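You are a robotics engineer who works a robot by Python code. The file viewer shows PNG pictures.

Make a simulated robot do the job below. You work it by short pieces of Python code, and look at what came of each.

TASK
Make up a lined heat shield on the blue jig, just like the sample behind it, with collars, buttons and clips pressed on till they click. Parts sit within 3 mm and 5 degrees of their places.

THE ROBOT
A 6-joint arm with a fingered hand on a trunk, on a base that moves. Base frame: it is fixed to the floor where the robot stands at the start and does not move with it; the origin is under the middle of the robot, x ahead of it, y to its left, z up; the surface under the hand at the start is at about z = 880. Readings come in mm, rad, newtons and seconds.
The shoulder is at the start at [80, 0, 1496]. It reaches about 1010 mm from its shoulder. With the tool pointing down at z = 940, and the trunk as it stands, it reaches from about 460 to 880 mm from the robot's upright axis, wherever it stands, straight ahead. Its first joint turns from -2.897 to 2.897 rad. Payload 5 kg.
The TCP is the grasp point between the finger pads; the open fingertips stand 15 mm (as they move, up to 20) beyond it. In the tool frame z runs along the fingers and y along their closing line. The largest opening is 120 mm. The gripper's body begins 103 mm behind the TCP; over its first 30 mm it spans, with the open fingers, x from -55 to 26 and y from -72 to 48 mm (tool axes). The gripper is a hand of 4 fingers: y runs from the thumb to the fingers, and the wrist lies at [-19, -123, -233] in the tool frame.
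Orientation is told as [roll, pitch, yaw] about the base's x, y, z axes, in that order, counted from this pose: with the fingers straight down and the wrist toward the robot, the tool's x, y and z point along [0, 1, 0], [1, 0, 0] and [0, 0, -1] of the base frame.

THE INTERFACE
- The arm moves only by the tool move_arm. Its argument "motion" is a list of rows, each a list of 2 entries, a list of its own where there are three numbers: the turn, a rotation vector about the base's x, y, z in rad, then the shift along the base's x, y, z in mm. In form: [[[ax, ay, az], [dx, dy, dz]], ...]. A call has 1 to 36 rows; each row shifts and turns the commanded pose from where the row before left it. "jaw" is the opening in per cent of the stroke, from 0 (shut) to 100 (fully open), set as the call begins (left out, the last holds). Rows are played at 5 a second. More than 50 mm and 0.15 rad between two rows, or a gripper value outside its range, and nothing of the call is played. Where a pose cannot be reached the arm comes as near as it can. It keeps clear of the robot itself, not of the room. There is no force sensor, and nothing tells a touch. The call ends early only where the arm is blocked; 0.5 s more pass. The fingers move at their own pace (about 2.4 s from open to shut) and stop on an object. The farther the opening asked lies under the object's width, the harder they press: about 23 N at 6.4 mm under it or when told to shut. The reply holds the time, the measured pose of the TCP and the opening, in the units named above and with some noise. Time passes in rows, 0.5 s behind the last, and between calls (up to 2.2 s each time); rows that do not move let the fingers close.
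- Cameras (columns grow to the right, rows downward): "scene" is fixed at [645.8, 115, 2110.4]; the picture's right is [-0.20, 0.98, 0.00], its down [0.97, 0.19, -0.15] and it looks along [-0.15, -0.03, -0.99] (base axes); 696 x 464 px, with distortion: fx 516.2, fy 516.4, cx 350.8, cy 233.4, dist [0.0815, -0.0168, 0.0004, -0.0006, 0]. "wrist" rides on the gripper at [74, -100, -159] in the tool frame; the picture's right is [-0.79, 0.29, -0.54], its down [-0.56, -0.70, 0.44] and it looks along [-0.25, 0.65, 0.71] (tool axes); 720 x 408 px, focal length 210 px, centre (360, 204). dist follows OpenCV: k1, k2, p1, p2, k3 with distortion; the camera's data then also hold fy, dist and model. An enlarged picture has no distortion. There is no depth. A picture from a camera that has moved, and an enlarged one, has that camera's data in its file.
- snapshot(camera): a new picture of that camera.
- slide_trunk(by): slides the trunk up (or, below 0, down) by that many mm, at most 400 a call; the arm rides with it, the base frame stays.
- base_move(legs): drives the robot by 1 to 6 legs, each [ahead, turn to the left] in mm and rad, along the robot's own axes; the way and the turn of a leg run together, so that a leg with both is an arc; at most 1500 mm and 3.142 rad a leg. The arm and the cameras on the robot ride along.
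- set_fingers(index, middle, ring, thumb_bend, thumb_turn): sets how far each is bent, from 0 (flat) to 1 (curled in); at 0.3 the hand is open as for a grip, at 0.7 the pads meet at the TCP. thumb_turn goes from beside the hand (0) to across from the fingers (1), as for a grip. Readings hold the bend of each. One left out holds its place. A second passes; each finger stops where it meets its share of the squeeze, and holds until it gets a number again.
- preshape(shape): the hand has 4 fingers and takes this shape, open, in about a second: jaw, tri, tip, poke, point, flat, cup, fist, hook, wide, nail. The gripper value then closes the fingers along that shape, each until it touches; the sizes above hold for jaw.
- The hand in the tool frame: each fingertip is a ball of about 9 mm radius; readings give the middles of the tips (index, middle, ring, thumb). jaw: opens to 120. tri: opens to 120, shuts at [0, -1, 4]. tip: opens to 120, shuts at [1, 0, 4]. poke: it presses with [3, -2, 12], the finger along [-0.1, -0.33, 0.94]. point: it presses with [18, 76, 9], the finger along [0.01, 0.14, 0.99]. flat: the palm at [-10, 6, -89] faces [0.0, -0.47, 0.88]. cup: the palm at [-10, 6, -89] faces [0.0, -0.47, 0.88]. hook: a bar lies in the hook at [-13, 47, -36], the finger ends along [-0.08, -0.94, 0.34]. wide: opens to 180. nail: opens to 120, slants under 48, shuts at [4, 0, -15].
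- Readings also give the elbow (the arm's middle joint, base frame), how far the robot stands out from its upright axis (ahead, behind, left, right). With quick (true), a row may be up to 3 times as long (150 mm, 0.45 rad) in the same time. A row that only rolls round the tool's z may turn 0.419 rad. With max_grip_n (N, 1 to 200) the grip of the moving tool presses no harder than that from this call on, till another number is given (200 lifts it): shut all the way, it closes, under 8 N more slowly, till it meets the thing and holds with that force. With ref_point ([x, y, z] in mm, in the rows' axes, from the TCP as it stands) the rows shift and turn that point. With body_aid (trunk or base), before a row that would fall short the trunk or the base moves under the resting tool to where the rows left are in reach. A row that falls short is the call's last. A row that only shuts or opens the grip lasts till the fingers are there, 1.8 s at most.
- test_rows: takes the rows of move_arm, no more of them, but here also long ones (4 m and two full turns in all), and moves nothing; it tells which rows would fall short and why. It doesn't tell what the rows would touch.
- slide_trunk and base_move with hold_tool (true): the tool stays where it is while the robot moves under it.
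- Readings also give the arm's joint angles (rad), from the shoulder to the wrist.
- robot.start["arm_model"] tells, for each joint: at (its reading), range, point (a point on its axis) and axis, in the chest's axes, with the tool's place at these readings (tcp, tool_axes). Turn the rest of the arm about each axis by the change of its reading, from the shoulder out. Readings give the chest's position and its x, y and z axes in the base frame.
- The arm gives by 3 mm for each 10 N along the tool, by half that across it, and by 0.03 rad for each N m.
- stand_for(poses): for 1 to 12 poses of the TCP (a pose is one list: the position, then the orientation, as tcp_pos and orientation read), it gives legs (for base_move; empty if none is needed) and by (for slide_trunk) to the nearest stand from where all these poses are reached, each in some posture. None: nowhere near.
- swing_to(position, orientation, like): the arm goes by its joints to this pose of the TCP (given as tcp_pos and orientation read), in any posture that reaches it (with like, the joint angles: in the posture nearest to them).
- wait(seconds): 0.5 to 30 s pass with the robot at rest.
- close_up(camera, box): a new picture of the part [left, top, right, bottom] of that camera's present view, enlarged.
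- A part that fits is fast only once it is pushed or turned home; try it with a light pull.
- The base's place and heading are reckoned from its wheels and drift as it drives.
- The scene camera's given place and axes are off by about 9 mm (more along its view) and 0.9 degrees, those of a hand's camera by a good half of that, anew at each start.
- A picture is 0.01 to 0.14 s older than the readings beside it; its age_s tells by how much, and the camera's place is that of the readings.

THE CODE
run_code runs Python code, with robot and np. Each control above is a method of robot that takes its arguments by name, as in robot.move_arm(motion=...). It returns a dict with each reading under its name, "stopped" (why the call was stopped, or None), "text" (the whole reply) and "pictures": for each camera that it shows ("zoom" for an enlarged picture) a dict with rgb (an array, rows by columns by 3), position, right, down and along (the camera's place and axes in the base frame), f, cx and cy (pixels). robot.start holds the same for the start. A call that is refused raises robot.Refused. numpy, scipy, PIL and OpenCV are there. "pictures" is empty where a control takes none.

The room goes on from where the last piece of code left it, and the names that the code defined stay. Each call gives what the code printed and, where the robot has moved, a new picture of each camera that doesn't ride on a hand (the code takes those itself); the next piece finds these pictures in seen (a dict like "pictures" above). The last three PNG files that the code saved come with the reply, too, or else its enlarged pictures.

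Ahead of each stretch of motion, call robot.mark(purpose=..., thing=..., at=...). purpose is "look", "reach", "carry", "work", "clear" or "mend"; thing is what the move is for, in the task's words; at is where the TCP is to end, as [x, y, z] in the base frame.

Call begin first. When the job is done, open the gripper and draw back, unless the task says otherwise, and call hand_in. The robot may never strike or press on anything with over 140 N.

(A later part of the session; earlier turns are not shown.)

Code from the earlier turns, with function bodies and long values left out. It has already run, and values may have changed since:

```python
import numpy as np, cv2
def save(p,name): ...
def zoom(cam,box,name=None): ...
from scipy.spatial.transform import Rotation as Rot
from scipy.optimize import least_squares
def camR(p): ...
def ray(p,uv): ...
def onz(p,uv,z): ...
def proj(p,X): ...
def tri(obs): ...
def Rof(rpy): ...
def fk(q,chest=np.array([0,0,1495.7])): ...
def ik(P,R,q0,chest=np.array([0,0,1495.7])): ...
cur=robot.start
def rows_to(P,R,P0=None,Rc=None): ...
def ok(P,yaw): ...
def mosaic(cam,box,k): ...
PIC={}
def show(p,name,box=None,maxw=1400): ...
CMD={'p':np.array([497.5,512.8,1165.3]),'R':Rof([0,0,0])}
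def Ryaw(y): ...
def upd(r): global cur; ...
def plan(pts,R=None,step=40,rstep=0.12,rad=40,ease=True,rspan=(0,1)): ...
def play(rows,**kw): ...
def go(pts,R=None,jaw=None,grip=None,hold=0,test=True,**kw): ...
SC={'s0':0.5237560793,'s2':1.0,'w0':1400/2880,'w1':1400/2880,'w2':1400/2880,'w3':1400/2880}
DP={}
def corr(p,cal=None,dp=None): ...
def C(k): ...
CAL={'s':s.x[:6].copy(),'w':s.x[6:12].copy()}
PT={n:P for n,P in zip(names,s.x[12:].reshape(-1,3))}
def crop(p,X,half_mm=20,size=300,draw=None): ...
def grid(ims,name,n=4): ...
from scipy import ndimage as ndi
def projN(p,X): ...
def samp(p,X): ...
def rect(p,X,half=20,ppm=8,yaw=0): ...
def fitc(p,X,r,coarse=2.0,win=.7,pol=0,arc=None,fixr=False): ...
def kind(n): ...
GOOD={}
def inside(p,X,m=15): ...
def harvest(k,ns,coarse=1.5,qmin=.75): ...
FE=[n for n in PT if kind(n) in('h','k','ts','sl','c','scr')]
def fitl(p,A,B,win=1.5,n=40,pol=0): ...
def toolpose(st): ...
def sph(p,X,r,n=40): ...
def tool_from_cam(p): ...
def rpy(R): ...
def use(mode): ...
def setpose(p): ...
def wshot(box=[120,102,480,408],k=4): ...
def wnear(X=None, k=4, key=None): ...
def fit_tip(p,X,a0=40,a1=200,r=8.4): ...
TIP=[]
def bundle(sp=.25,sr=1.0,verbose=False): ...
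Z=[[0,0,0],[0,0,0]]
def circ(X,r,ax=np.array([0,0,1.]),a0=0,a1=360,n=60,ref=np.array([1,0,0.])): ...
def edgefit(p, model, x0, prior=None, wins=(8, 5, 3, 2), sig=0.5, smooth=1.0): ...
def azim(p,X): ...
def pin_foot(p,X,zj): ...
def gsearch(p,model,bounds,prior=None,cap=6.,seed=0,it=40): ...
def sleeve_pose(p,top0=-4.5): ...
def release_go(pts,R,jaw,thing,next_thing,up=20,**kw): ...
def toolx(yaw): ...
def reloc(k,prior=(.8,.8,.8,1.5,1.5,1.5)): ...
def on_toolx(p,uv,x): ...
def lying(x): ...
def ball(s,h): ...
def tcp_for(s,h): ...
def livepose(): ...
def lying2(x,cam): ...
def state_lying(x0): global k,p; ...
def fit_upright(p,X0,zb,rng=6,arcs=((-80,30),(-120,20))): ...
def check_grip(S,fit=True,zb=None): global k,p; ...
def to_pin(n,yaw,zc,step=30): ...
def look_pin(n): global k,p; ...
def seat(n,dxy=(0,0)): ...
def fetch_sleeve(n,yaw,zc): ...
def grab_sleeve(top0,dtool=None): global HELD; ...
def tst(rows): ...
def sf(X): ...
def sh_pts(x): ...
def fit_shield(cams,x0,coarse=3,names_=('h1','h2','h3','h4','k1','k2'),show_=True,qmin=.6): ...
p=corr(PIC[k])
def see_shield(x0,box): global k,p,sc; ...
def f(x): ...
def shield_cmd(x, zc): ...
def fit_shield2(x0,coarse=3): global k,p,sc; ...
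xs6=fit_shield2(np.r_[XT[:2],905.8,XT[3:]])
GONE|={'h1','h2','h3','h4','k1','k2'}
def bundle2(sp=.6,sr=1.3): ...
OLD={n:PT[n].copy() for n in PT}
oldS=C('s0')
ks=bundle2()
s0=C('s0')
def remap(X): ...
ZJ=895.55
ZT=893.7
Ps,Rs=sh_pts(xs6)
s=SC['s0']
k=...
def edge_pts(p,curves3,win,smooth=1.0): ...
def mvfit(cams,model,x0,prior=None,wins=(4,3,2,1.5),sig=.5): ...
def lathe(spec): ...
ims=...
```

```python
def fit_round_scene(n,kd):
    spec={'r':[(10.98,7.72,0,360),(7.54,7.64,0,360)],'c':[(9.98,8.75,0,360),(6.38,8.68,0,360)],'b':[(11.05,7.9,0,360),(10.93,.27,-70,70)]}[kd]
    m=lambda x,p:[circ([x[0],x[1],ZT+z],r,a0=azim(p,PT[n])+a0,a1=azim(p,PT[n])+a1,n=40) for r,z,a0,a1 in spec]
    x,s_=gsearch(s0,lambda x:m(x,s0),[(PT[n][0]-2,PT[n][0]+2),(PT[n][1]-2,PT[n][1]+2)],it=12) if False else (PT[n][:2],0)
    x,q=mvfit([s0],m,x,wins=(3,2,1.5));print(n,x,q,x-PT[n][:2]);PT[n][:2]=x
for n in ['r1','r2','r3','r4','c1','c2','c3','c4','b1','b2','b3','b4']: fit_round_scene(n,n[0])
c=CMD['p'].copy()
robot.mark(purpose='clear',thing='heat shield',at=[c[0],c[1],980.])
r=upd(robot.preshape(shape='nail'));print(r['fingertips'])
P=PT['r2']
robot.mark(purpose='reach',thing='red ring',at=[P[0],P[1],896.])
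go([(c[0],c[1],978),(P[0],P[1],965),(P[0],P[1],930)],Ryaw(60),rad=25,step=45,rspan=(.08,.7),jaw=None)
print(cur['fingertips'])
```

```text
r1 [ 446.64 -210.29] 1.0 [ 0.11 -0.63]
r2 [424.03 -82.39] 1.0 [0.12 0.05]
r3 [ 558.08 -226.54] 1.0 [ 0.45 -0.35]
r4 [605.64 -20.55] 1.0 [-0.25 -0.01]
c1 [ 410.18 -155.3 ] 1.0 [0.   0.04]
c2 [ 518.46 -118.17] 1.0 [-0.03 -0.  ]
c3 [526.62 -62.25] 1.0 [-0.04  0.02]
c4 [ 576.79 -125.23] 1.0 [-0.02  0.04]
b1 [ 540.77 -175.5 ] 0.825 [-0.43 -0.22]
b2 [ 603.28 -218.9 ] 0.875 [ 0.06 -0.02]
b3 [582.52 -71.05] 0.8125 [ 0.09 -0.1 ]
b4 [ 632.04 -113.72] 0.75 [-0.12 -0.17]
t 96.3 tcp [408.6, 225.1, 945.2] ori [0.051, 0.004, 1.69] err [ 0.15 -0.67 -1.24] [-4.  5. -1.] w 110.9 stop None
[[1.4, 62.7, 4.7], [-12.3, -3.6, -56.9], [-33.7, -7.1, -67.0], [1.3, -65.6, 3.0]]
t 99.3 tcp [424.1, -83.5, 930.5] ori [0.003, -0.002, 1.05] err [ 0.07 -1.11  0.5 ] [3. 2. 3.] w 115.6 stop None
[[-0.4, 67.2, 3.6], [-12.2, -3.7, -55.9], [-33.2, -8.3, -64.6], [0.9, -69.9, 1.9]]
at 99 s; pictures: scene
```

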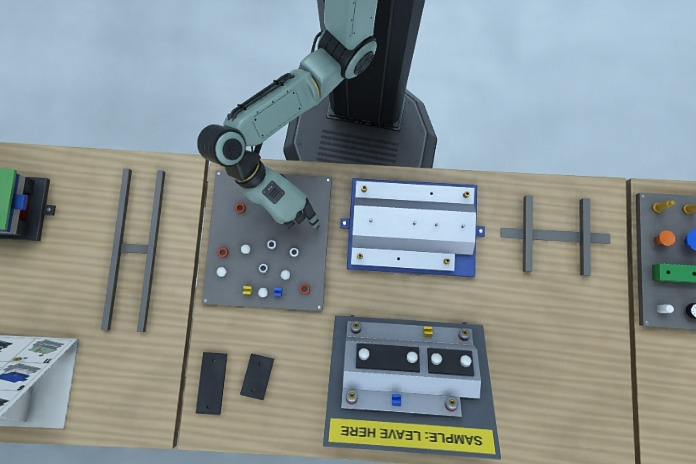

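```python
BIAS=np.array([.8,-.7,.4])
def reloc(k):
    ob=[(PT[n],uv) for (n,kk),uv in GOOD.items() if kk==k]
    lite={a:b for a,b in PIC[k].items() if a not in('rgb','state')}
    m=np.r_[.55*(PIC[k]['given']['position']-PIC[k]['position']-BIAS),0,0,0]
    def f(x):
        c=corr(lite,dp=x);return np.concatenate([(x-m)/[.55,.55,.55,1.2,1.2,1.2]]+[(projN(c,P)-uv)/(.5*c['f']/841) for P,uv in ob])
    s=least_squares(f,m,loss='soft_l1',f_scale=2);DP[k]=s.x;print('reloc',k,[n for (n,kk) in GOOD if kk==k],s.x,round(np.abs(s.fun[6:]).max(),1) if ob else None)
    return C(k)
def look(box=[0,102,540,408]):
    global p,k,T_,R_
    k=wshot(box);harvest(k,[n for n in FE if n not in GONE],coarse=2.5);p=reloc(k)
    t,R=toolpose(cur);d=DP[k];T_=t+d[:3]+np.cross(d[3:]/1000,t-p['position']);R_=Rot.from_rotvec(d[3:]/1000).as_matrix()@R
    PIC[k]['rgb_keep']=False
    return T_,R_
go([(P[0],P[1],916)],jaw=28,step=4,hold=2)
print(cur['fingertips'],cur['bend'])
t,R=look();print(R.T@(PT['r2']-t))
q=wnear(key=k);ft=[t+R@np.array(cur['fingertips'][i]) for i in (0,3)]
grid([crop(q,t,50,800,[(sph(q,x,8.7),(255,0,0)) for x in ft]+[([t],(0,255,0))])],'z1.png',1)
```

```text
t 102.8 tcp [424.6, -83.1, 916.1] ori [0.003, 0.0, 1.05] err [ 0.57 -0.71  0.1 ] [1. 3. 3.] w 33.4 stop None
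[[3.1, 25.8, -14.8], [-12.2, -3.6, -55.1], [-33.2, -8.3, -64.6], [3.2, -27.8, -16.7]] [0.7, 0.93, 0.95, 0.48, 1.0]
reloc w31 ['scrL', 'tsNR', 'c1'] [-0.4   0.03 -0.53  0.77  0.29 -2.54] 1.0
[ 0.58  0.59 13.88]
at 103 s; pictures: scene, z1.png
```

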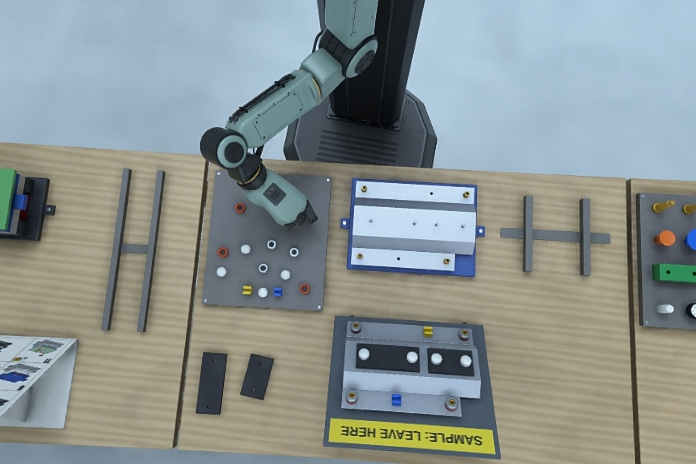

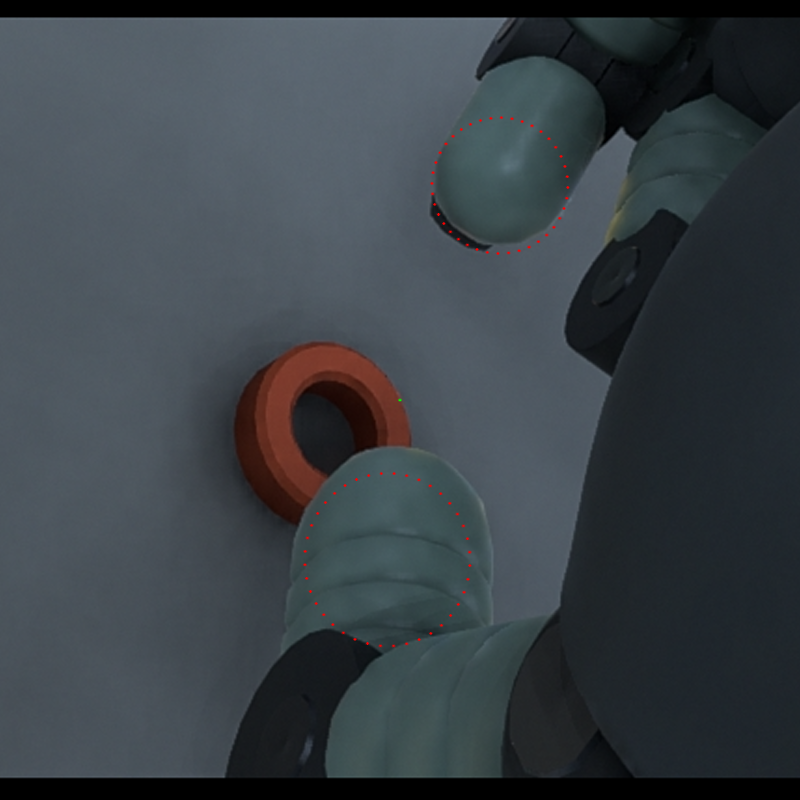

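```python
P=PT['r2']-Ryaw(60)@[3.4,0,0]
go([(P[0]-.3,P[1]+.2,900),(P[0]-.3,P[1]+.2,888.3)],step=10,rad=5)
print(cur['fingertips'])
t,R=look();print(t,R.T@(PT['r2']-t))
q=wnear(key=k,X=t+[0,0,10]);ft=[t+R@np.array(cur['fingertips'][i]) for i in (0,3)]
grid([crop(q,t+[0,0,10],40,700,[([t],(0,255,0))])],'z1.png',1)
```

```text
t 104.3 tcp [427.4, -85.5, 888.2] ori [0.003, 0.0, 1.05] err [ 0.72 -1.61 -0.1 ] [1. 3. 3.] w 33.4 stop None
[[3.1, 25.8, -14.8], [-12.2, -3.6, -55.1], [-33.2, -8.3, -64.6], [3.2, -27.8, -16.7]]
reloc w32 ['scrL', 'tsNR', 'c1'] [-0.47  0.26 -0.19  0.73  0.17 -2.6 ] 0.6
[427.04 -85.41 888.03] [  4.16   1.12 -13.66]
at 104 s; pictures: scene, z1.png
```

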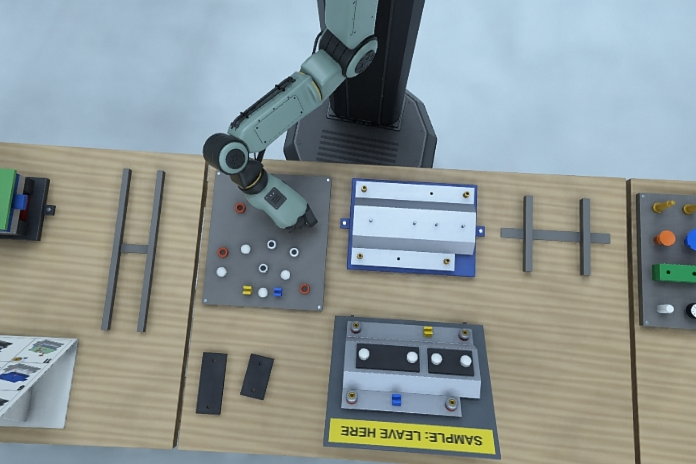

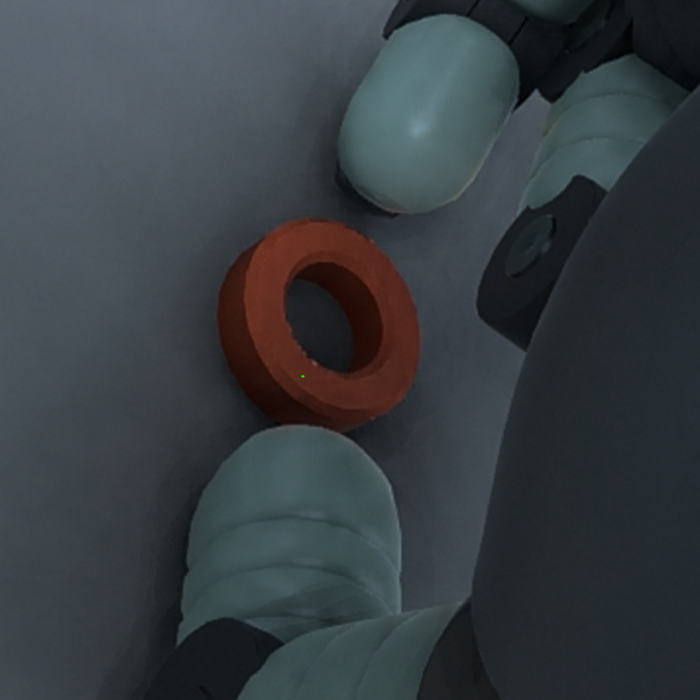

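```python
play([[[0,0,0],(Ryaw(60)@[.6,.8,3.0]).tolist()]])
print(cur['fingertips'])
t,R=look();print(t,R.T@(PT['r2']-t))
q=wnear(key=k,X=t+[0,0,10])
grid([crop(q,t+[0,0,10],40,700,[([t],(0,255,0))])],'z1.png',1)
```

```text
t 104.8 tcp [425.6, -83.1, 885.7] ori [0.003, 0.0, 1.05] err [-0.96 -0.2   0.4 ] [1. 3. 3.] w 33.9 stop None
[[3.1, 25.8, -14.8], [-12.2, -3.6, -55.1], [-33.2, -8.3, -64.6], [3.2, -27.8, -16.7]]
reloc w33 ['scrL', 'tsNR', 'c1'] [ 0.94 -0.59  0.07  0.12 -0.07 -2.92] 0.5
[426.71 -84.   885.79] [  3.16   0.06 -15.9 ]
at 105 s; pictures: scene, z1.png
```

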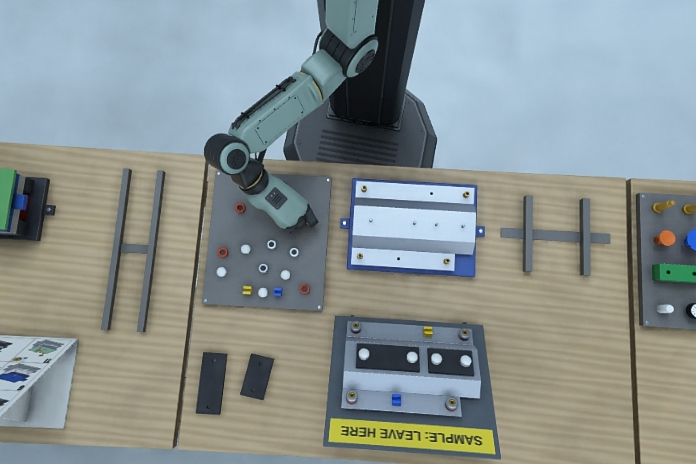

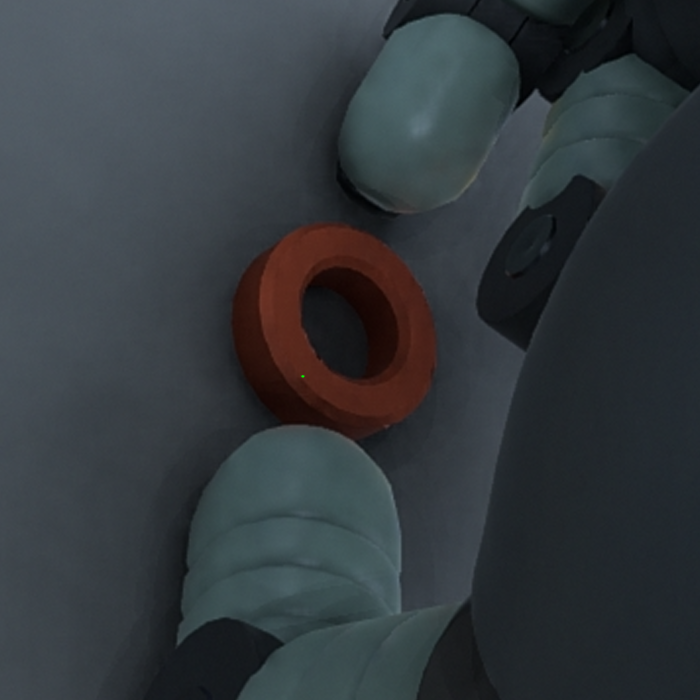

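```python
play([[[0,0,0],[0,0,-1.0]],Z,Z],jaw=0,max_grip_n=5)
print(cur['fingertips'])
t,R=look();print(t,R.T@(PT['r2']-t))
q=wnear(key=k,X=t+[0,0,10],k=6)
grid([crop(q,t+[0,0,12],28,700,[([t],(0,255,0))])],'z1.png',1)
```

```text
t 105.8 tcp [426.9, -83.5, 886.0] ori [0.003, -0.002, 1.05] err [ 0.34 -0.6   1.7 ] [3. 2. 3.] w 20.8 stop None
[[5.1, 17.9, -15.0], [-12.2, -3.6, -55.1], [-33.2, -8.3, -64.6], [2.5, -20.8, -16.0]]
reloc w34 ['scrL', 'tsNR', 'c1'] [ 0.23  0.46 -0.29  0.31  0.17 -3.02] 0.6
[427.26 -83.33 885.71] [  3.31  -0.77 -15.99]
at 106 s; pictures: scene, z1.png
```

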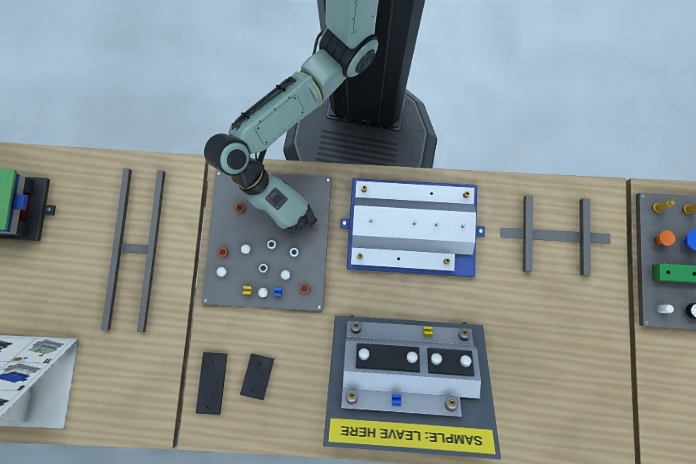

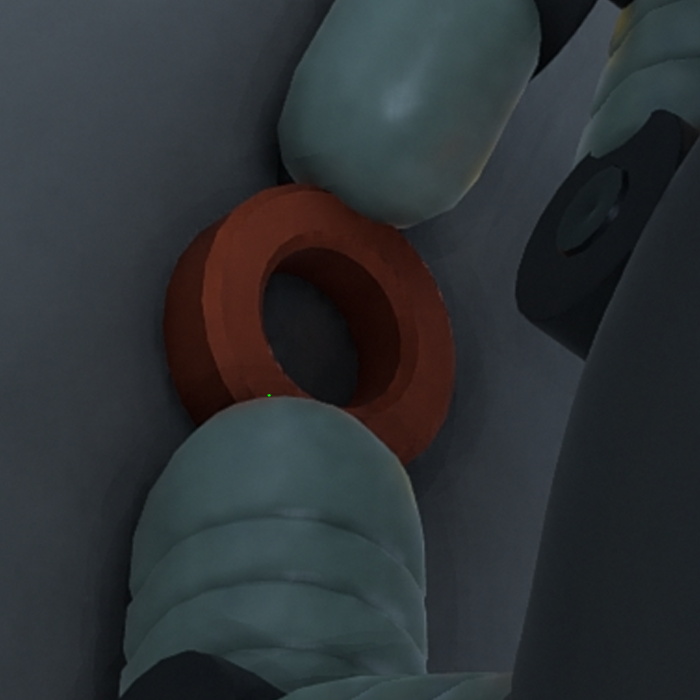

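```python
SPEC={'r':[(10.98,7.9,-255,-15),(7.54,7.85,-270,-5),(11.9,.8,-75,-20),(11.97,6.8,-100,-20)],
      'c':[(9.98,8.95,-255,-15),(6.38,8.9,-290,10),(11.99,.15,-75,-20),(11.94,6.9,-100,-20)],
      'b':[(11.05,8.0,-120,-20),(11.05,8.0,-255,-170),(10.93,.45,-75,-20)]}
ZT=893.5
def held_pose(kd,z0,key=None,draw=None,half=28):
    t,R=T_,R_;q=wnear(key=key,X=t+[0,0,12],k=6);ft=np.array(cur['fingertips']);mid=(ft[0]+ft[3])/2+[0,.7,0]
    def geo(x):
        ax=R@np.array([x[3]/100,x[4]/100,-1.]);ax/=np.linalg.norm(ax);return t+R@x[:3],ax
    ref=q['position']-t
    def m(x):
        B,ax=geo(x);return [circ(B+ax*h,r,ax,a0,a1,max(14,int((a1-a0)/5)),ref) for r,h,a0,a1 in SPEC[kd]]
    pr=lambda x:np.array([(x[0]-mid[0])/3,(x[1]-mid[1])/1.2,(x[2]-z0)/.6,x[3]/8,x[4]/8])*2
    x,sc_=gsearch(q,m,[(mid[0]-5,mid[0]+5),(mid[1]-3,mid[1]+3),(z0-1.5,z0+1.5),(-20,20),(-20,20)],lambda x:pr(x)/2,it=30,cap=3)
    x,ql,E=edgefit(q,m,x,prior=pr,wins=(2,1.5))
    B,ax=geo(x);print('held',x,'q',round(ql,2),'bottom',B,'axis',ax*100)
    grid([crop(q,t+[0,0,8],half,640,[(np.vstack(m(x))[::2],(0,255,255))]+(draw or []))],'z1.png',1)
    return x,B,ax,ql
u_=proj(q,t+[0,0,12]);h_=28*q['f']/(camR(q)@(t+[0,0,12]-q['position']))[2]
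print('middle joint',on_toolx(q,u_-h_+np.array([595,210])*2*h_/700,-3))
HELD,B,ax,ql=held_pose('r',-7.7,k)
def carry_over(Tgt,yaw,zc,gap,thing,zend,step=36,rspan=(.1,.85),mid=None):
    R=Ryaw(yaw);P=np.array(Tgt)+[0,0,gap]-R@HELD[:3];c=CMD['p'].copy()
    robot.mark(purpose='carry',thing=thing,at=[float(P[0]),float(P[1]),float(zend)])
    P=P+[-.2,-.4,.3]
    go([(c[0],c[1],zc)]+(mid or [])+[(P[0],P[1],max(zc,P[2]+6)),P],R,rad=18,step=step,rspan=rspan)
    print(cur['fingertips'][0],cur['fingertips'][3])
c=CMD['p'];P=PT['TA']
for yaw in(78,82,86,90): print(yaw,tst(plan([(c[0],c[1],930),(P[0]+3,P[1],930),(P[0]+3,P[1],897)],Ryaw(yaw),rad=18,step=36,rspan=(.1,.8))))
```

```text
middle joint [ -3.     4.71 -37.69]
held [ 3.36 -0.92 -7.87  0.68  1.57] q 0.92 bottom [423.91 -82.47 893.58] axis [ 0.37  1.35 99.99]
78 OK
82 OK
86 OK
90 OK
at 106 s; pictures: scene, z1.png
```

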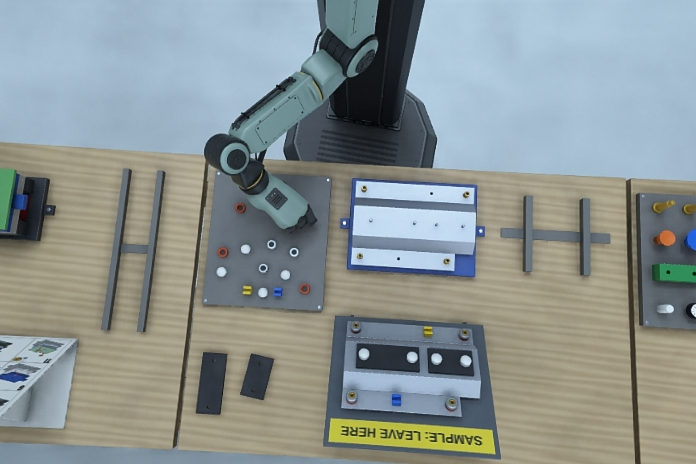

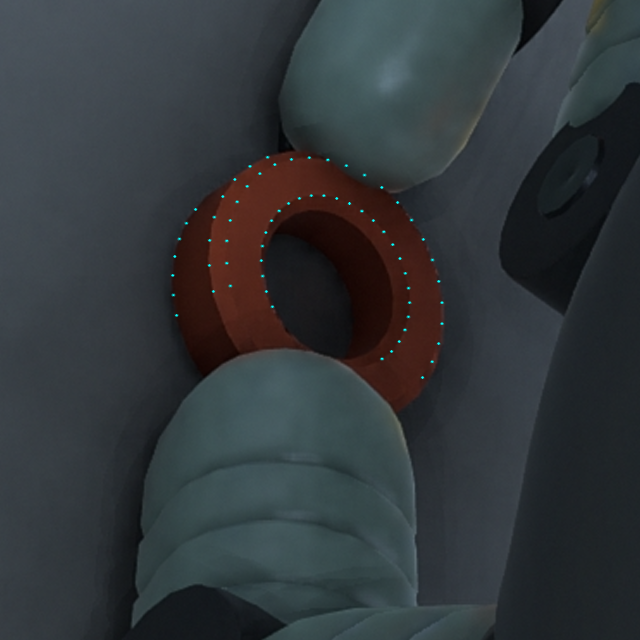

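```python
PIC['s3']=mosaic('scene',[345,178,490,282],6);sc=C('s3')
ZS=ZJ+11.0;ZTOP=ZJ+28.9
for n in 'ABCD':
    o=fitc(sc,[*PT['T'+n][:2],ZTOP],4.1,pol=-1);print(n,o['X'],o['X']-PT['T'+n],o['r'],o['q']);PT['T'+n]=o['X']
for n in ['Jk1','Jk2']:
    o=fitc(sc,[*PT[n][:2],ZS],3.45,pol=-1);print(n,o['X'],o['X']-PT[n],o['r'],o['q']);PT[n]=o['X']
for n in ['Jst1','Jst2','Jst3','Jst4']:
    o=fitc(sc,[*PT[n][:2],ZS+39.7],1.55,pol=1,coarse=1.2);print(n,o['X'],o['X']-PT[n],o['r'],o['q']);PT[n]=o['X']
_kind=kind
def kind(n):
    if n[0]=='T':return 'sl'
    if n[:2]=='Jk':return 'k'
    return _kind(n)
FE+=['TA','TB','TC','TD','Jk1','Jk2']
def over(Tgt,kd,tube=True):
    global HELD
    look([0,0,540,408]);Tgt=np.array(Tgt)
    draw=[(circ(Tgt,5.0,n=20),(255,255,0)),(circ([Tgt[0],Tgt[1],ZS],6.9,n=24),(0,255,0))] if tube else [([Tgt],(255,255,0))]
    HELD,B,ax,ql=held_pose(kd,HELD[2],k,draw,half=32);print('move by',Tgt-B,'true err',T_-CMD['p']);return Tgt-B
carry_over(PT['TA'],86,930,3.5,'red ring',899,step=30,rspan=(.1,.8))
dv=over(PT['TA'],'r')
```

```text
A [349.24  71.43 924.45] [-0.    0.03  0.  ] 4.167108305331705 1.0
B [318.38 309.42 924.45] [ 0.04 -0.    0.  ] 4.160532092924614 0.9722222222222222
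C [508.02  91.56 924.45] [-0.27 -0.07  0.  ] 4.150152161238997 1.0
D [481.86 290.07 924.45] [-0.03 -0.    0.  ] 4.142158117634227 0.9305555555555556
Jk1 [328.82 229.95 906.55] [-0.05  0.02 -0.11] 3.525676307218633 0.8888888888888888
Jk2 [496.43 180.62 906.55] [ 0.09  0.02 -0.13] 3.4892348517344876 0.9305555555555556
Jst1 [425.37 101.07 946.25] [ 0.25 -0.17  0.18] 1.5243653760547453 1.0
Jst2 [412.77 200.46 946.25] [ 0.02 -0.02 -0.1 ] 1.5143295834492563 1.0
Jst3 [406.49 250.13 946.25] [-0.08  0.05 -0.24] 1.5270722600789175 1.0
Jst4 [398.96 309.67 946.25] [-0.12  0.08 -0.41] 1.524157062499804 1.0
t 108.1 tcp [352.3, 70.4, 920.0] ori [0.004, 0.001, 1.502] err [-0.15 -1.31 -0.38] [-1.  4.  1.] w 16.2 stop None
[5.2, 15.7, -15.0] [3.1, -19.8, -17.2]
reloc w35 ['tsNR', 'TC', 'Jk1'] [-0.64  0.25 -0.69 -0.98 -0.51  0.03] 0.8
held [  6.1   -3.01  -7.17  -3.85 -13.68] q 0.83 bottom [345.47  67.93 926.45] axis [  3.23 -13.61  99.02]
move by [ 3.77  3.5  -2.  ] true err [-0.71 -1.21 -1.13]
at 108 s; pictures: scene, z1.png
```

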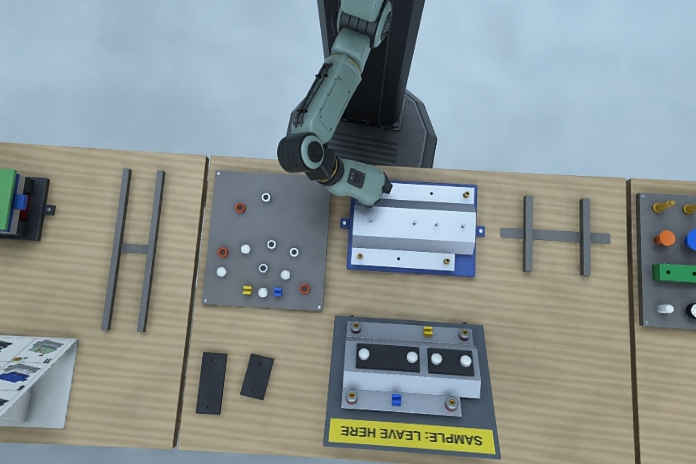

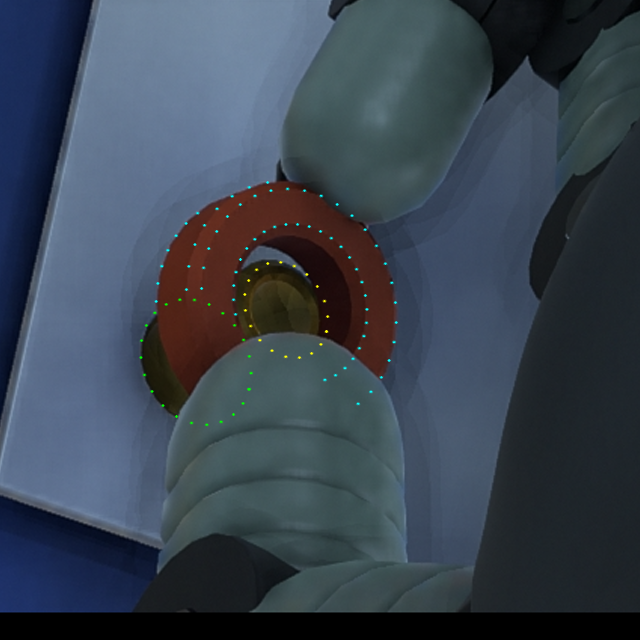

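```python
def held_pose(kd,z0,key=None,draw=None,half=28,sz=3.,sy=.8,pic=None,quiet=False):
    t,R=T_,R_;q=wnear(key=key,X=t+[0,0,12],k=6) if pic is None else pic;ft=np.array(cur['fingertips']);mid=(ft[0]+ft[3])/2+[0,.6,0]
    def geo(x):
        ax=R@np.array([x[3]/100,x[4]/100,-1.]);ax/=np.linalg.norm(ax);return t+R@x[:3],ax
    ref=q['position']-t
    def m(x):
        B,ax=geo(x);return [circ(B+ax*h,r,ax,a0,a1,max(14,int((a1-a0)/5)),ref) for r,h,a0,a1 in SPEC[kd]]
    pr=lambda x:np.array([(x[0]-mid[0])/3,(x[1]+x[4]*.06-mid[1])/sy,(x[2]-z0)/sz,x[3]/15,x[4]/15])*2
    x,sc_=gsearch(q,m,[(mid[0]-5,mid[0]+5),(mid[1]-4,mid[1]+4),(z0-2,z0+5),(-30,30),(-30,30)],lambda x:pr(x)/2,it=45,cap=3)
    x,ql,E=edgefit(q,m,x,prior=pr,wins=(2,1.5))
    B,ax=geo(x);print('held',x,'mid',mid,'q',round(ql,2),'bottom',B,'axis',ax*100)
    grid([(crop(q,t+[0,0,8],half,640,[(np.vstack(m(x))[::2],(0,255,255))]+(draw or []))/255.)**.7*255 ][0].astype(np.uint8)[None],'z1.png',1)
    return x,B,ax,ql
SPEC['r']=[(10.98,7.9,-235,-15),(7.54,7.85,-250,-25),(11.9,.8,-75,-20),(11.97,6.8,-100,-20),(6.51,6.75,-100,-30)]
q6=wnear(key=k,X=T_+[0,0,12],k=6)
for sy in (5,.8): x,B,ax,ql=held_pose('r',-7.7,k,sz=5,sy=sy,pic=q6)
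print(PT['TA']-B)
```

```text
held [  5.4   -1.69  -5.57  -3.25 -16.36] mid [  4.15  -1.45 -16.1 ] q 0.89 bottom [346.25  69.2  924.85] axis [  2.44 -16.15  98.66]
held [  5.11  -1.2   -4.94  -2.81 -16.81] mid [  4.15  -1.45 -16.1 ] q 0.89 bottom [346.58  69.67 924.21] axis [  1.97 -16.55  98.6 ]
[2.66 1.77 0.24]
at 108 s; pictures: z1.png
```

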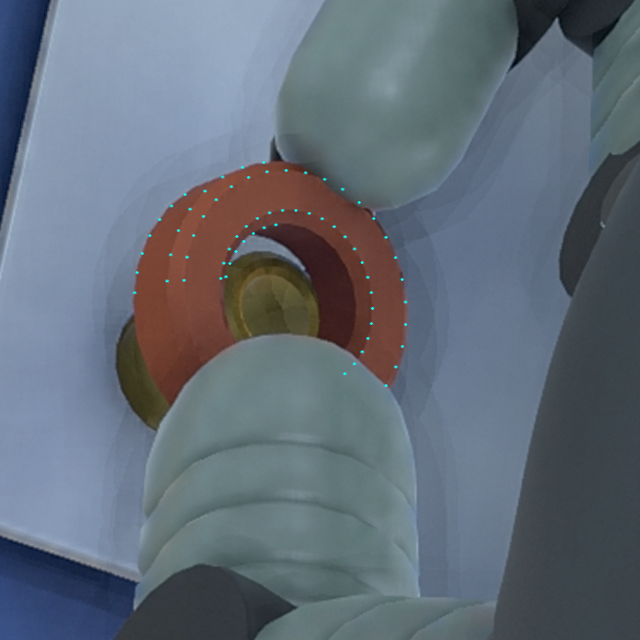

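```python
HELD=np.array([5.2,-1.4,-5.2,-3,-16.5])
def align(Tgt,gap,frac=1.,n=3,comp=(0,0,0)):
    B=T_+R_@HELD[:3];ax=R_@np.array([HELD[3]/100,HELD[4]/100,-1.]);ax/=np.linalg.norm(ax)
    rv=np.cross(ax,[0,0,1.])*frac;dR=Rot.from_rotvec(rv).as_matrix()
    tn=np.array(Tgt)+[0,0,gap]+dR@(T_-B);d=tn-T_+comp
    w=np.array([.3,.4,.3]) if n==3 else np.ones(n)/n
    return [[(rv*a).tolist(),(d*a).tolist()] for a in w]
rows=align(PT['TA'],2.0,.85);print(rows,tst(rows+[[[0,0,0],[0,0,-20]]]))
play(rows)
def over(Tgt,kd,tube=True,sz=1.5):
    global HELD
    look([0,0,540,408]);Tgt=np.array(Tgt)
    draw=[(circ(Tgt,5.0,n=20),(255,255,0)),(circ([Tgt[0],Tgt[1],ZS],6.9,n=24),(0,255,0))] if tube else [([Tgt],(255,255,0))]
    HELD,B,ax,ql=held_pose(kd,HELD[2],k,draw,half=32,sz=sz);print('move by',Tgt-B,'true err',T_-CMD['p']);return Tgt-B
dv=over(PT['TA'],'r')
```

```text
[[[-0.04148781775425462, -0.005569142105195352, 0.0], [0.8583773549228908, 0.372070099882778, 0.5942084149862922]], [[-0.05531709033900616, -0.007425522806927137, 0.0], [1.1445031398971879, 0.49609346651037073, 0.7922778866483896]], [[-0.04148781775425462, -0.005569142105195352, 0.0], [0.8583773549228908, 0.372070099882778, 0.5942084149862922]]] OK
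t 109.2 tcp [355.7, 72.7, 921.1] ori [-0.032, 0.136, 1.498] err [ 0.39 -0.25 -1.27] [ 0. -4. -1.] w 16.2 stop None
reloc w36 ['tsNR', 'TC', 'Jk1'] [ 0.33  0.24  0.13 -0.39 -0.51  0.26] 0.4
held [  5.13  -1.24  -5.01  -2.41 -17.16] mid [  4.15  -1.45 -16.1 ] q 0.92 bottom [350.79  72.71 926.21] axis [-1.08 -3.28 99.94]
move by [-1.55 -1.28 -1.76] true err [ 0.79 -0.05 -1.12]
at 109 s; pictures: scene, z1.png
```

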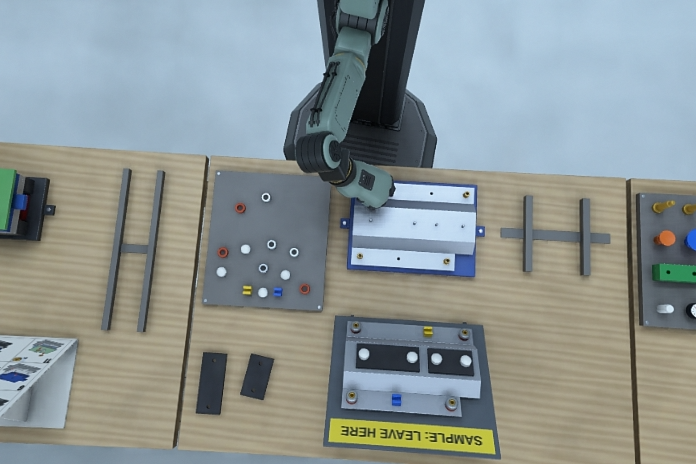

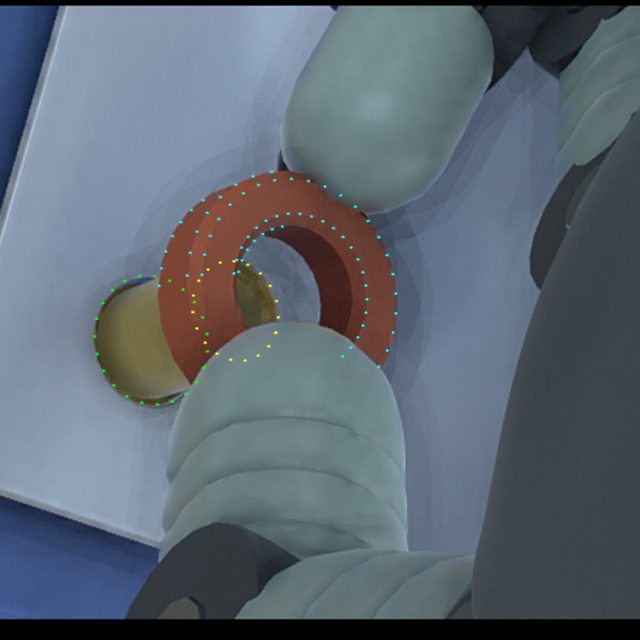

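```python
play([[[0,0,0],[-.9,-.8,-.5]],[[0,0,0],[0,0,-2]],[[0,0,0],[0,0,-3]]])
dv=over(PT['TA'],'r')
```

```text
t 110.1 tcp [353.8, 71.8, 915.8] ori [-0.029, 0.134, 1.498] err [-0.61 -0.35 -1.07] [ 3. -1. -1.] w 16.2 stop None
reloc w37 ['tsNR', 'TC', 'Jk1'] [ 0.46 -0.03  0.41 -2.15 -1.01  0.86] 1.1
held [  5.11  -1.22  -4.93  -2.63 -16.64] mid [  4.15  -1.45 -16.1 ] q 0.9 bottom [349.09  71.3  921.03] axis [-0.59 -2.84 99.96]
move by [0.15 0.13 3.42] true err [-0.04 -0.67 -0.73]
at 110 s; pictures: scene, z1.png
```

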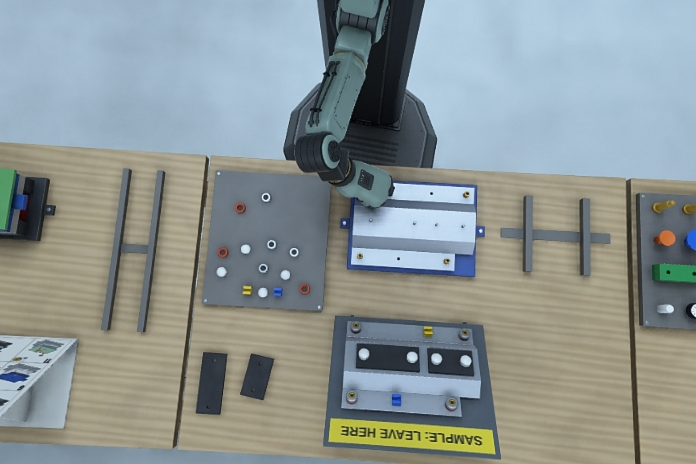

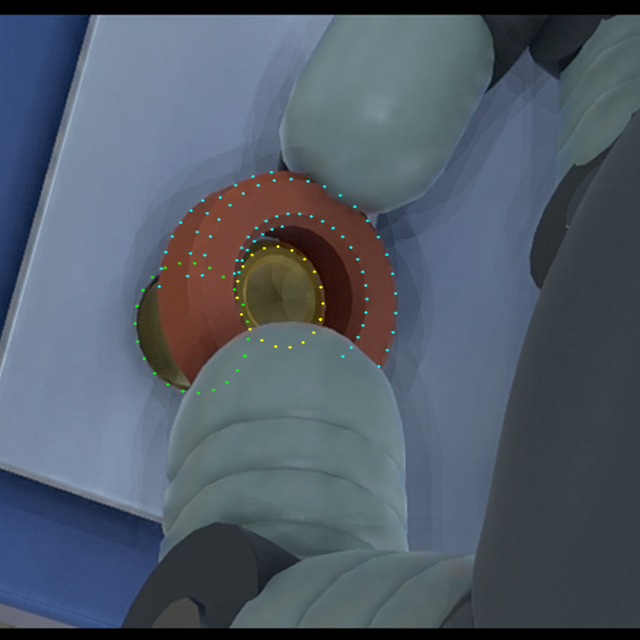

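```python
def down(dz,step=6):
    c=CMD['p'].copy();return go([c-[0,0,dz]],step=step,test=True)
down(14.0);look([180,102,540,408]);print('ring bottom',T_+R_@HELD[:3])
def fetch_round(n,yaw,zc,thing,last,jaw=28,mid=None,rspan=(.12,.85),open_first=True):
    R=Ryaw(yaw);P=PT[n]-R@[3.6,-.2,0];c=CMD['p'].copy()
    if open_first:
        robot.mark(purpose='clear',thing=last,at=[c[0],c[1],float(zc)]);play([Z],jaw=jaw)
    robot.mark(purpose='reach',thing=thing,at=[P[0],P[1],886.])
    P=P+[-.2,0,0]
    go([(c[0],c[1],zc)]+(mid or [])+[(P[0],P[1],zc),(P[0],P[1],888.3)],R,rad=20,step=42,rspan=rspan,jaw=None if open_first else jaw)
    GONE.add(n);t,R=look();d=R.T@(PT[n]-t);print('true tcp',t,'part in tool',d,cur['fingertips'][0],cur['fingertips'][3])
    return d
d=fetch_round('r4',60,945,'red ring','red ring')
q=wnear(key=k,X=T_+[0,0,10]);sA=corr(mosaic('scene',[345,178,400,210],6))
grid([crop(q,T_+[0,0,10],40,500),crop(sA,PT['TA'],30,500)],'z1.png',2)
```

```text
t 111.1 tcp [354.4, 71.5, 904.1] ori [-0.029, 0.134, 1.498] err [-0.01 -0.65  1.23] [ 3. -1. -1.] w 16.2 stop None
reloc w38 ['tsNR', 'TC', 'Jk1'] [-0.25  0.08 -1.29 -0.69 -1.15  1.16] 1.1
ring bottom [348.97  71.37 907.75]
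t 112.6 tcp [354.5, 72.3, 904.2] ori [-0.031, 0.131, 1.5] err [0.09 0.15 1.33] [ 5. -3.  1.] w 36.2 stop None
t 115.3 tcp [610.1, -23.4, 891.1] ori [0.0, 0.006, 1.048] err [ 1.44 -1.22  2.8 ] [-5.  3.  1.] w 33.9 stop None
reloc w39 ['scrL', 'c3'] [ 0.02 -0.42  0.04 -0.16 -0.12  1.15] 0.3
true tcp [610.08 -23.72 891.14] part in tool [  5.42   0.47 -10.56] [3.8, 25.4, -15.0] [3.0, -27.4, -17.3]
at 115 s; pictures: scene, z1.png
```

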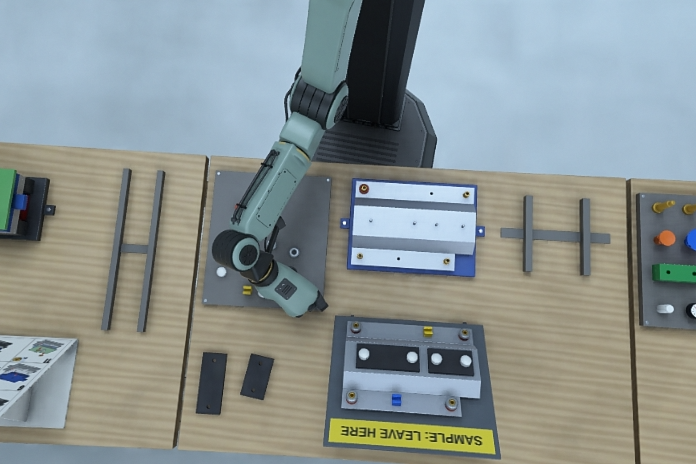

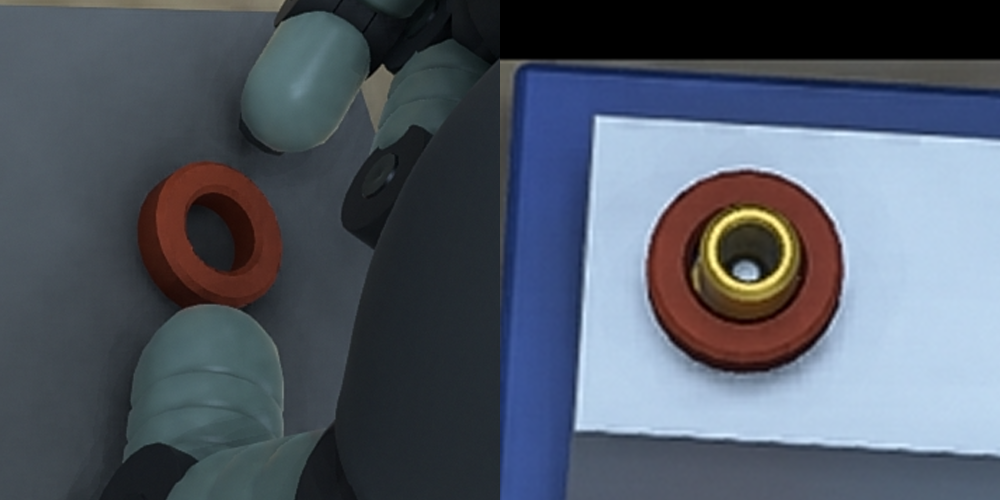

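```python
def grab_round(d,kd,force=5,zt=885.8):
    global HELD
    lat=R_@np.array([d[0]-3.6,d[1]+.2,0])*.7;dz=min(zt-T_[2]-.3,884.8-CMD['p'][2]);dz=max(dz,882.8-CMD['p'][2])
    play([[[0,0,0],[lat[0],lat[1],dz*.6]],[[0,0,0],[0,0,dz*.4]]])
    play([Z],jaw=0,max_grip_n=force);print(cur['fingertips'][0],cur['fingertips'][3])
    look([180,102,540,408]);print(T_)
    HELD,B,ax,ql=held_pose(kd,T_[2]-ZT,k,sz=.7,sy=1.5)
    return ql
ql=grab_round(d,'r')
def Rpitch(yaw,a): return Ryaw(yaw)@Rot.from_rotvec([a,0,0]).as_matrix()
print(rpy(Rpitch(86,.14)),rpy(Rpitch(86,-.14)))
```

```text
t 115.9 tcp [609.0, -23.0, 891.1] ori [-0.005, 0.014, 1.047] err [ 1.21 -1.86  8.3 ] [-15.   3.  -0.] w 33.2 stop None
t 117.6 tcp [609.4, -23.3, 888.5] ori [-0.005, 0.012, 1.049] err [ 1.61 -2.16  5.7 ] [-13.   2.   2.] w 14.9 stop None
[3.9, 15.2, -14.2] [3.4, -20.0, -17.3]
reloc w40 ['c3'] [ 0.45 -0.19  0.3   0.19 -0.26  0.02] 0.1
[609.89 -23.46 888.84]
held [ 5.02 -2.68 -4.81  0.43 -0.23] mid [  3.65  -1.8  -15.75] q 0.93 bottom [604.21 -23.21 893.66] axis [-0.35  1.29 99.99]
[0.   0.14 1.5 ] [ 0.   -0.14  1.5 ]
at 118 s; pictures: scene, z1.png
```

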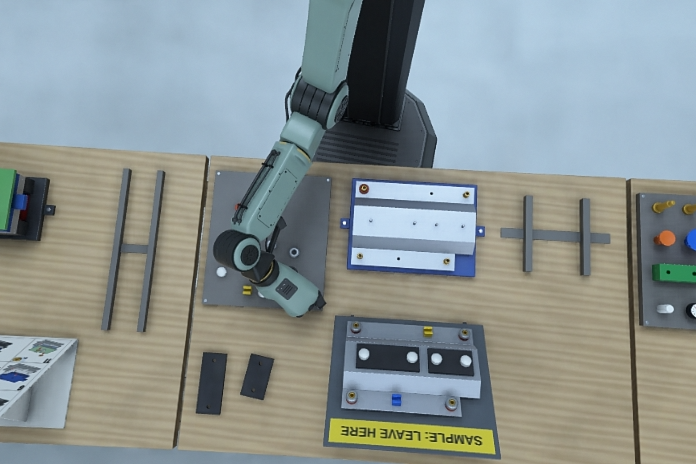

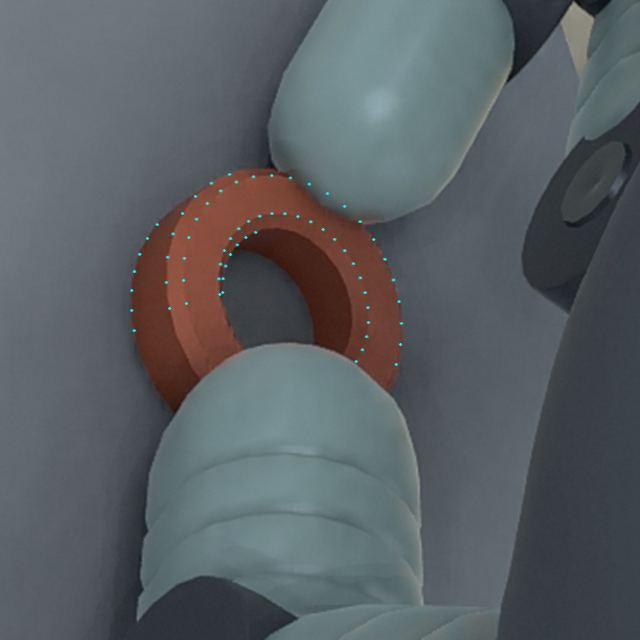

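```python
robot.mark(purpose='carry',thing='red ring',at=[511.,92.,902.])
c=CMD['p'].copy();go([(c[0],c[1],902)],step=8)
print(cur['fingertips'][0],cur['fingertips'][3])
look([180,102,540,408]);HELD,B,ax,ql=held_pose('r',-4.8,k,sz=1.5)
show(PIC[k],'z2.png')
```

```text
t 118.9 tcp [608.3, -22.5, 900.9] ori [0.001, 0.002, 1.05] err [ 0.51 -1.36 -1.1 ] [-1.  2.  3.] w 14.1 stop None
[5.2, 14.7, -13.8] [2.8, -20.4, -16.5]
reloc w41 ['c3'] [-0.76 -0.04  0.83  0.12  0.1   0.03] 0.0
held [ 5.41 -2.88 -3.94  1.6  -3.12] mid [  4.    -2.25 -15.15] q 0.94 bottom [601.41 -22.32 905.67] axis [-2.74 -1.79 99.95]
at 119 s; pictures: scene, z1.png, z2.png
```

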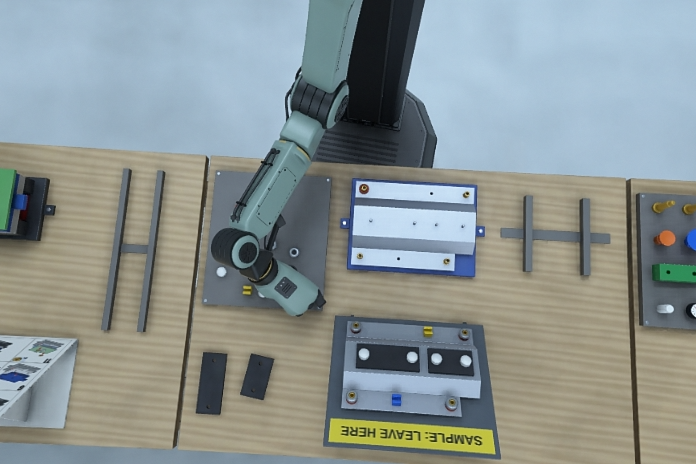

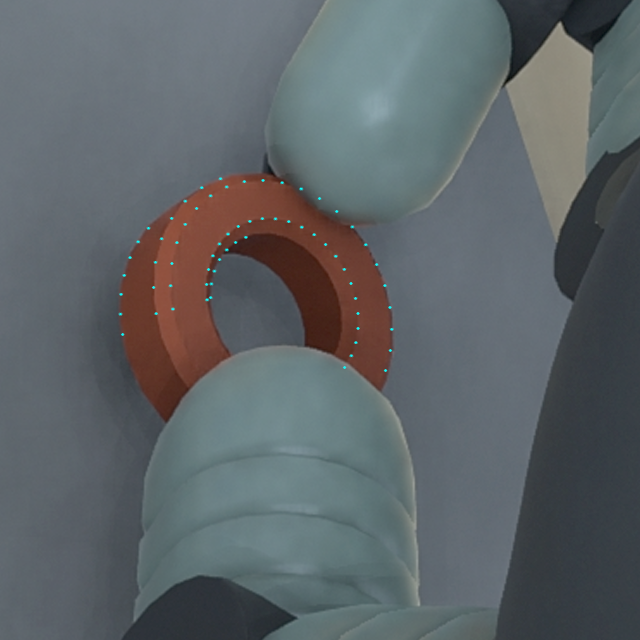

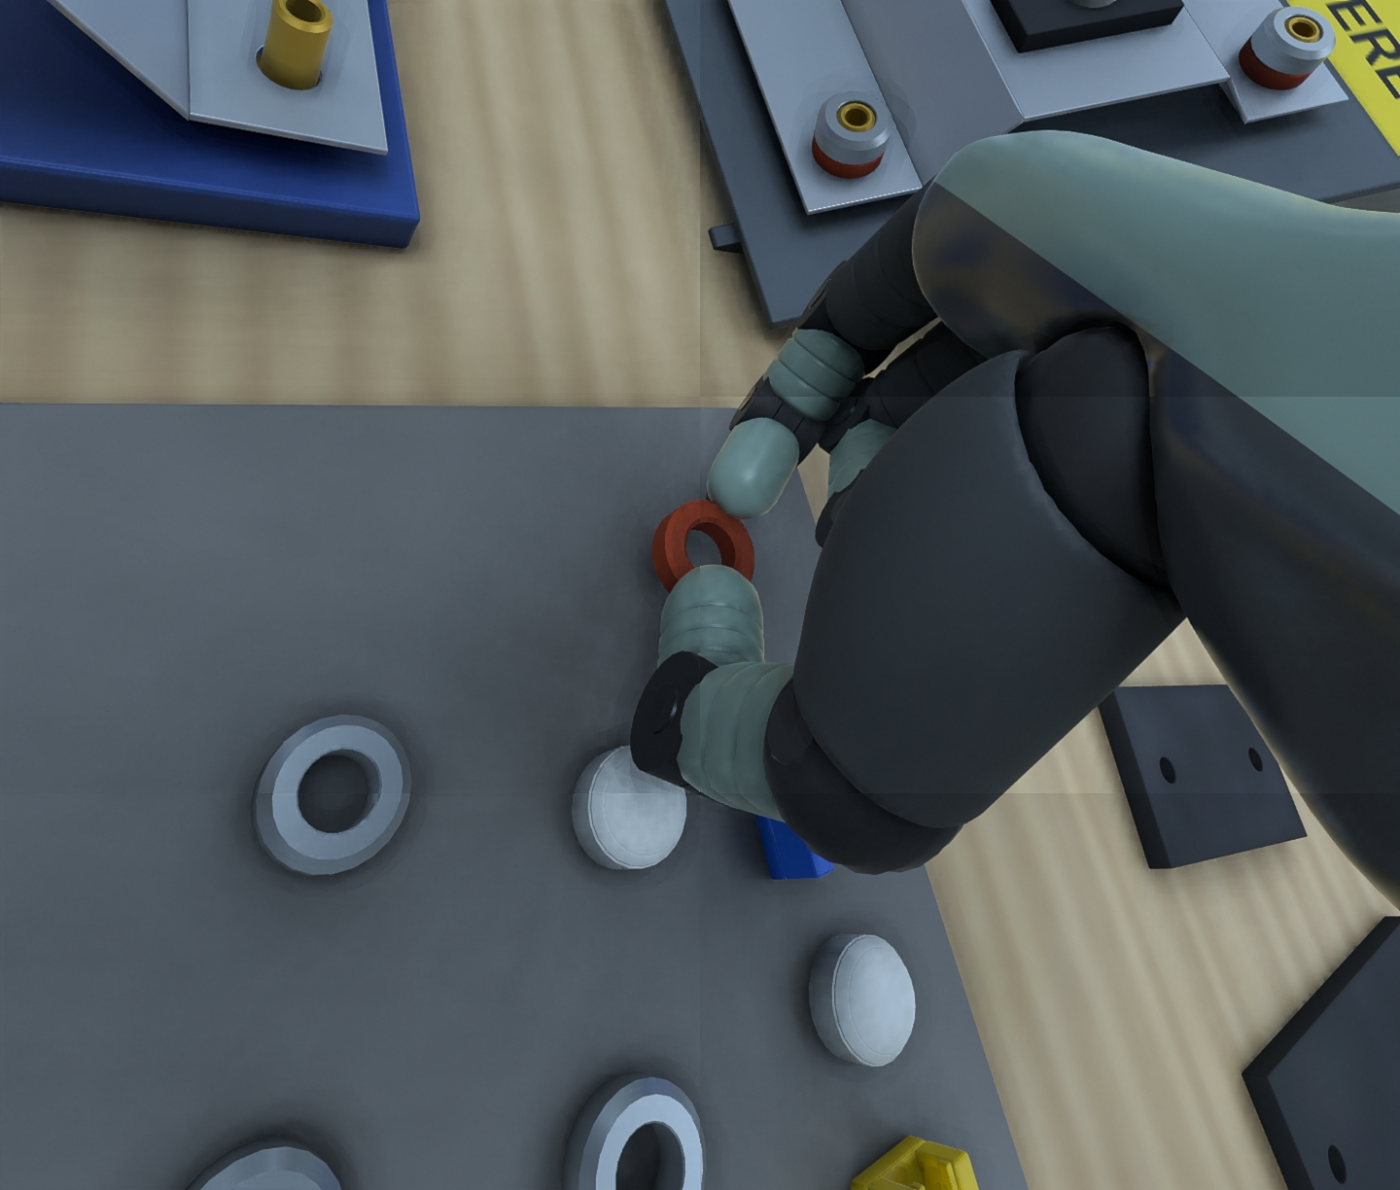

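```python
def carry_over(Tgt,R,zc,gap,thing,zend,step=36,rspan=(.1,.85),mid=None,grip=None):
    P=np.array(Tgt)+[0,0,gap]-R@HELD[:3];c=CMD['p'].copy()
    robot.mark(purpose='carry',thing=thing,at=[float(P[0]),float(P[1]),float(zend)])
    P=P+[-.2,0,.3]
    go([(c[0],c[1],zc)]+(mid or [])+[(P[0],P[1],max(zc,P[2]+6)),P],R,rad=18,step=step,rspan=rspan,grip=grip)
    print(cur['fingertips'][0],cur['fingertips'][3])
carry_over(PT['TC'],Rpitch(88,.04),932,4.5,'red ring',903,step=28)
dv=over(PT['TC'],'r')
```

```text
t 121.0 tcp [512.4, 95.1, 923.9] ori [0.006, 0.043, 1.536] err [-0.92  1.01 -1.3 ] [-3.  6. -0.] w 14.0 stop None
[5.2, 14.7, -13.8] [2.8, -20.4, -16.5]
reloc w42 ['tsFR', 'TA', 'Jk1', 'Jk2'] [ 1.41  0.35 -0.64 -1.81 -1.55 -0.2 ] 0.9
held [ 5.3  -2.71 -3.64  1.84 -3.66] mid [  4.    -2.25 -15.15] q 0.86 bottom [508.71  92.79 926.99] axis [-1.37  0.87 99.99]
move by [-0.69 -1.23 -2.54] true err [ 0.76  1.06 -1.99]
at 121 s; pictures: scene, z1.png
```

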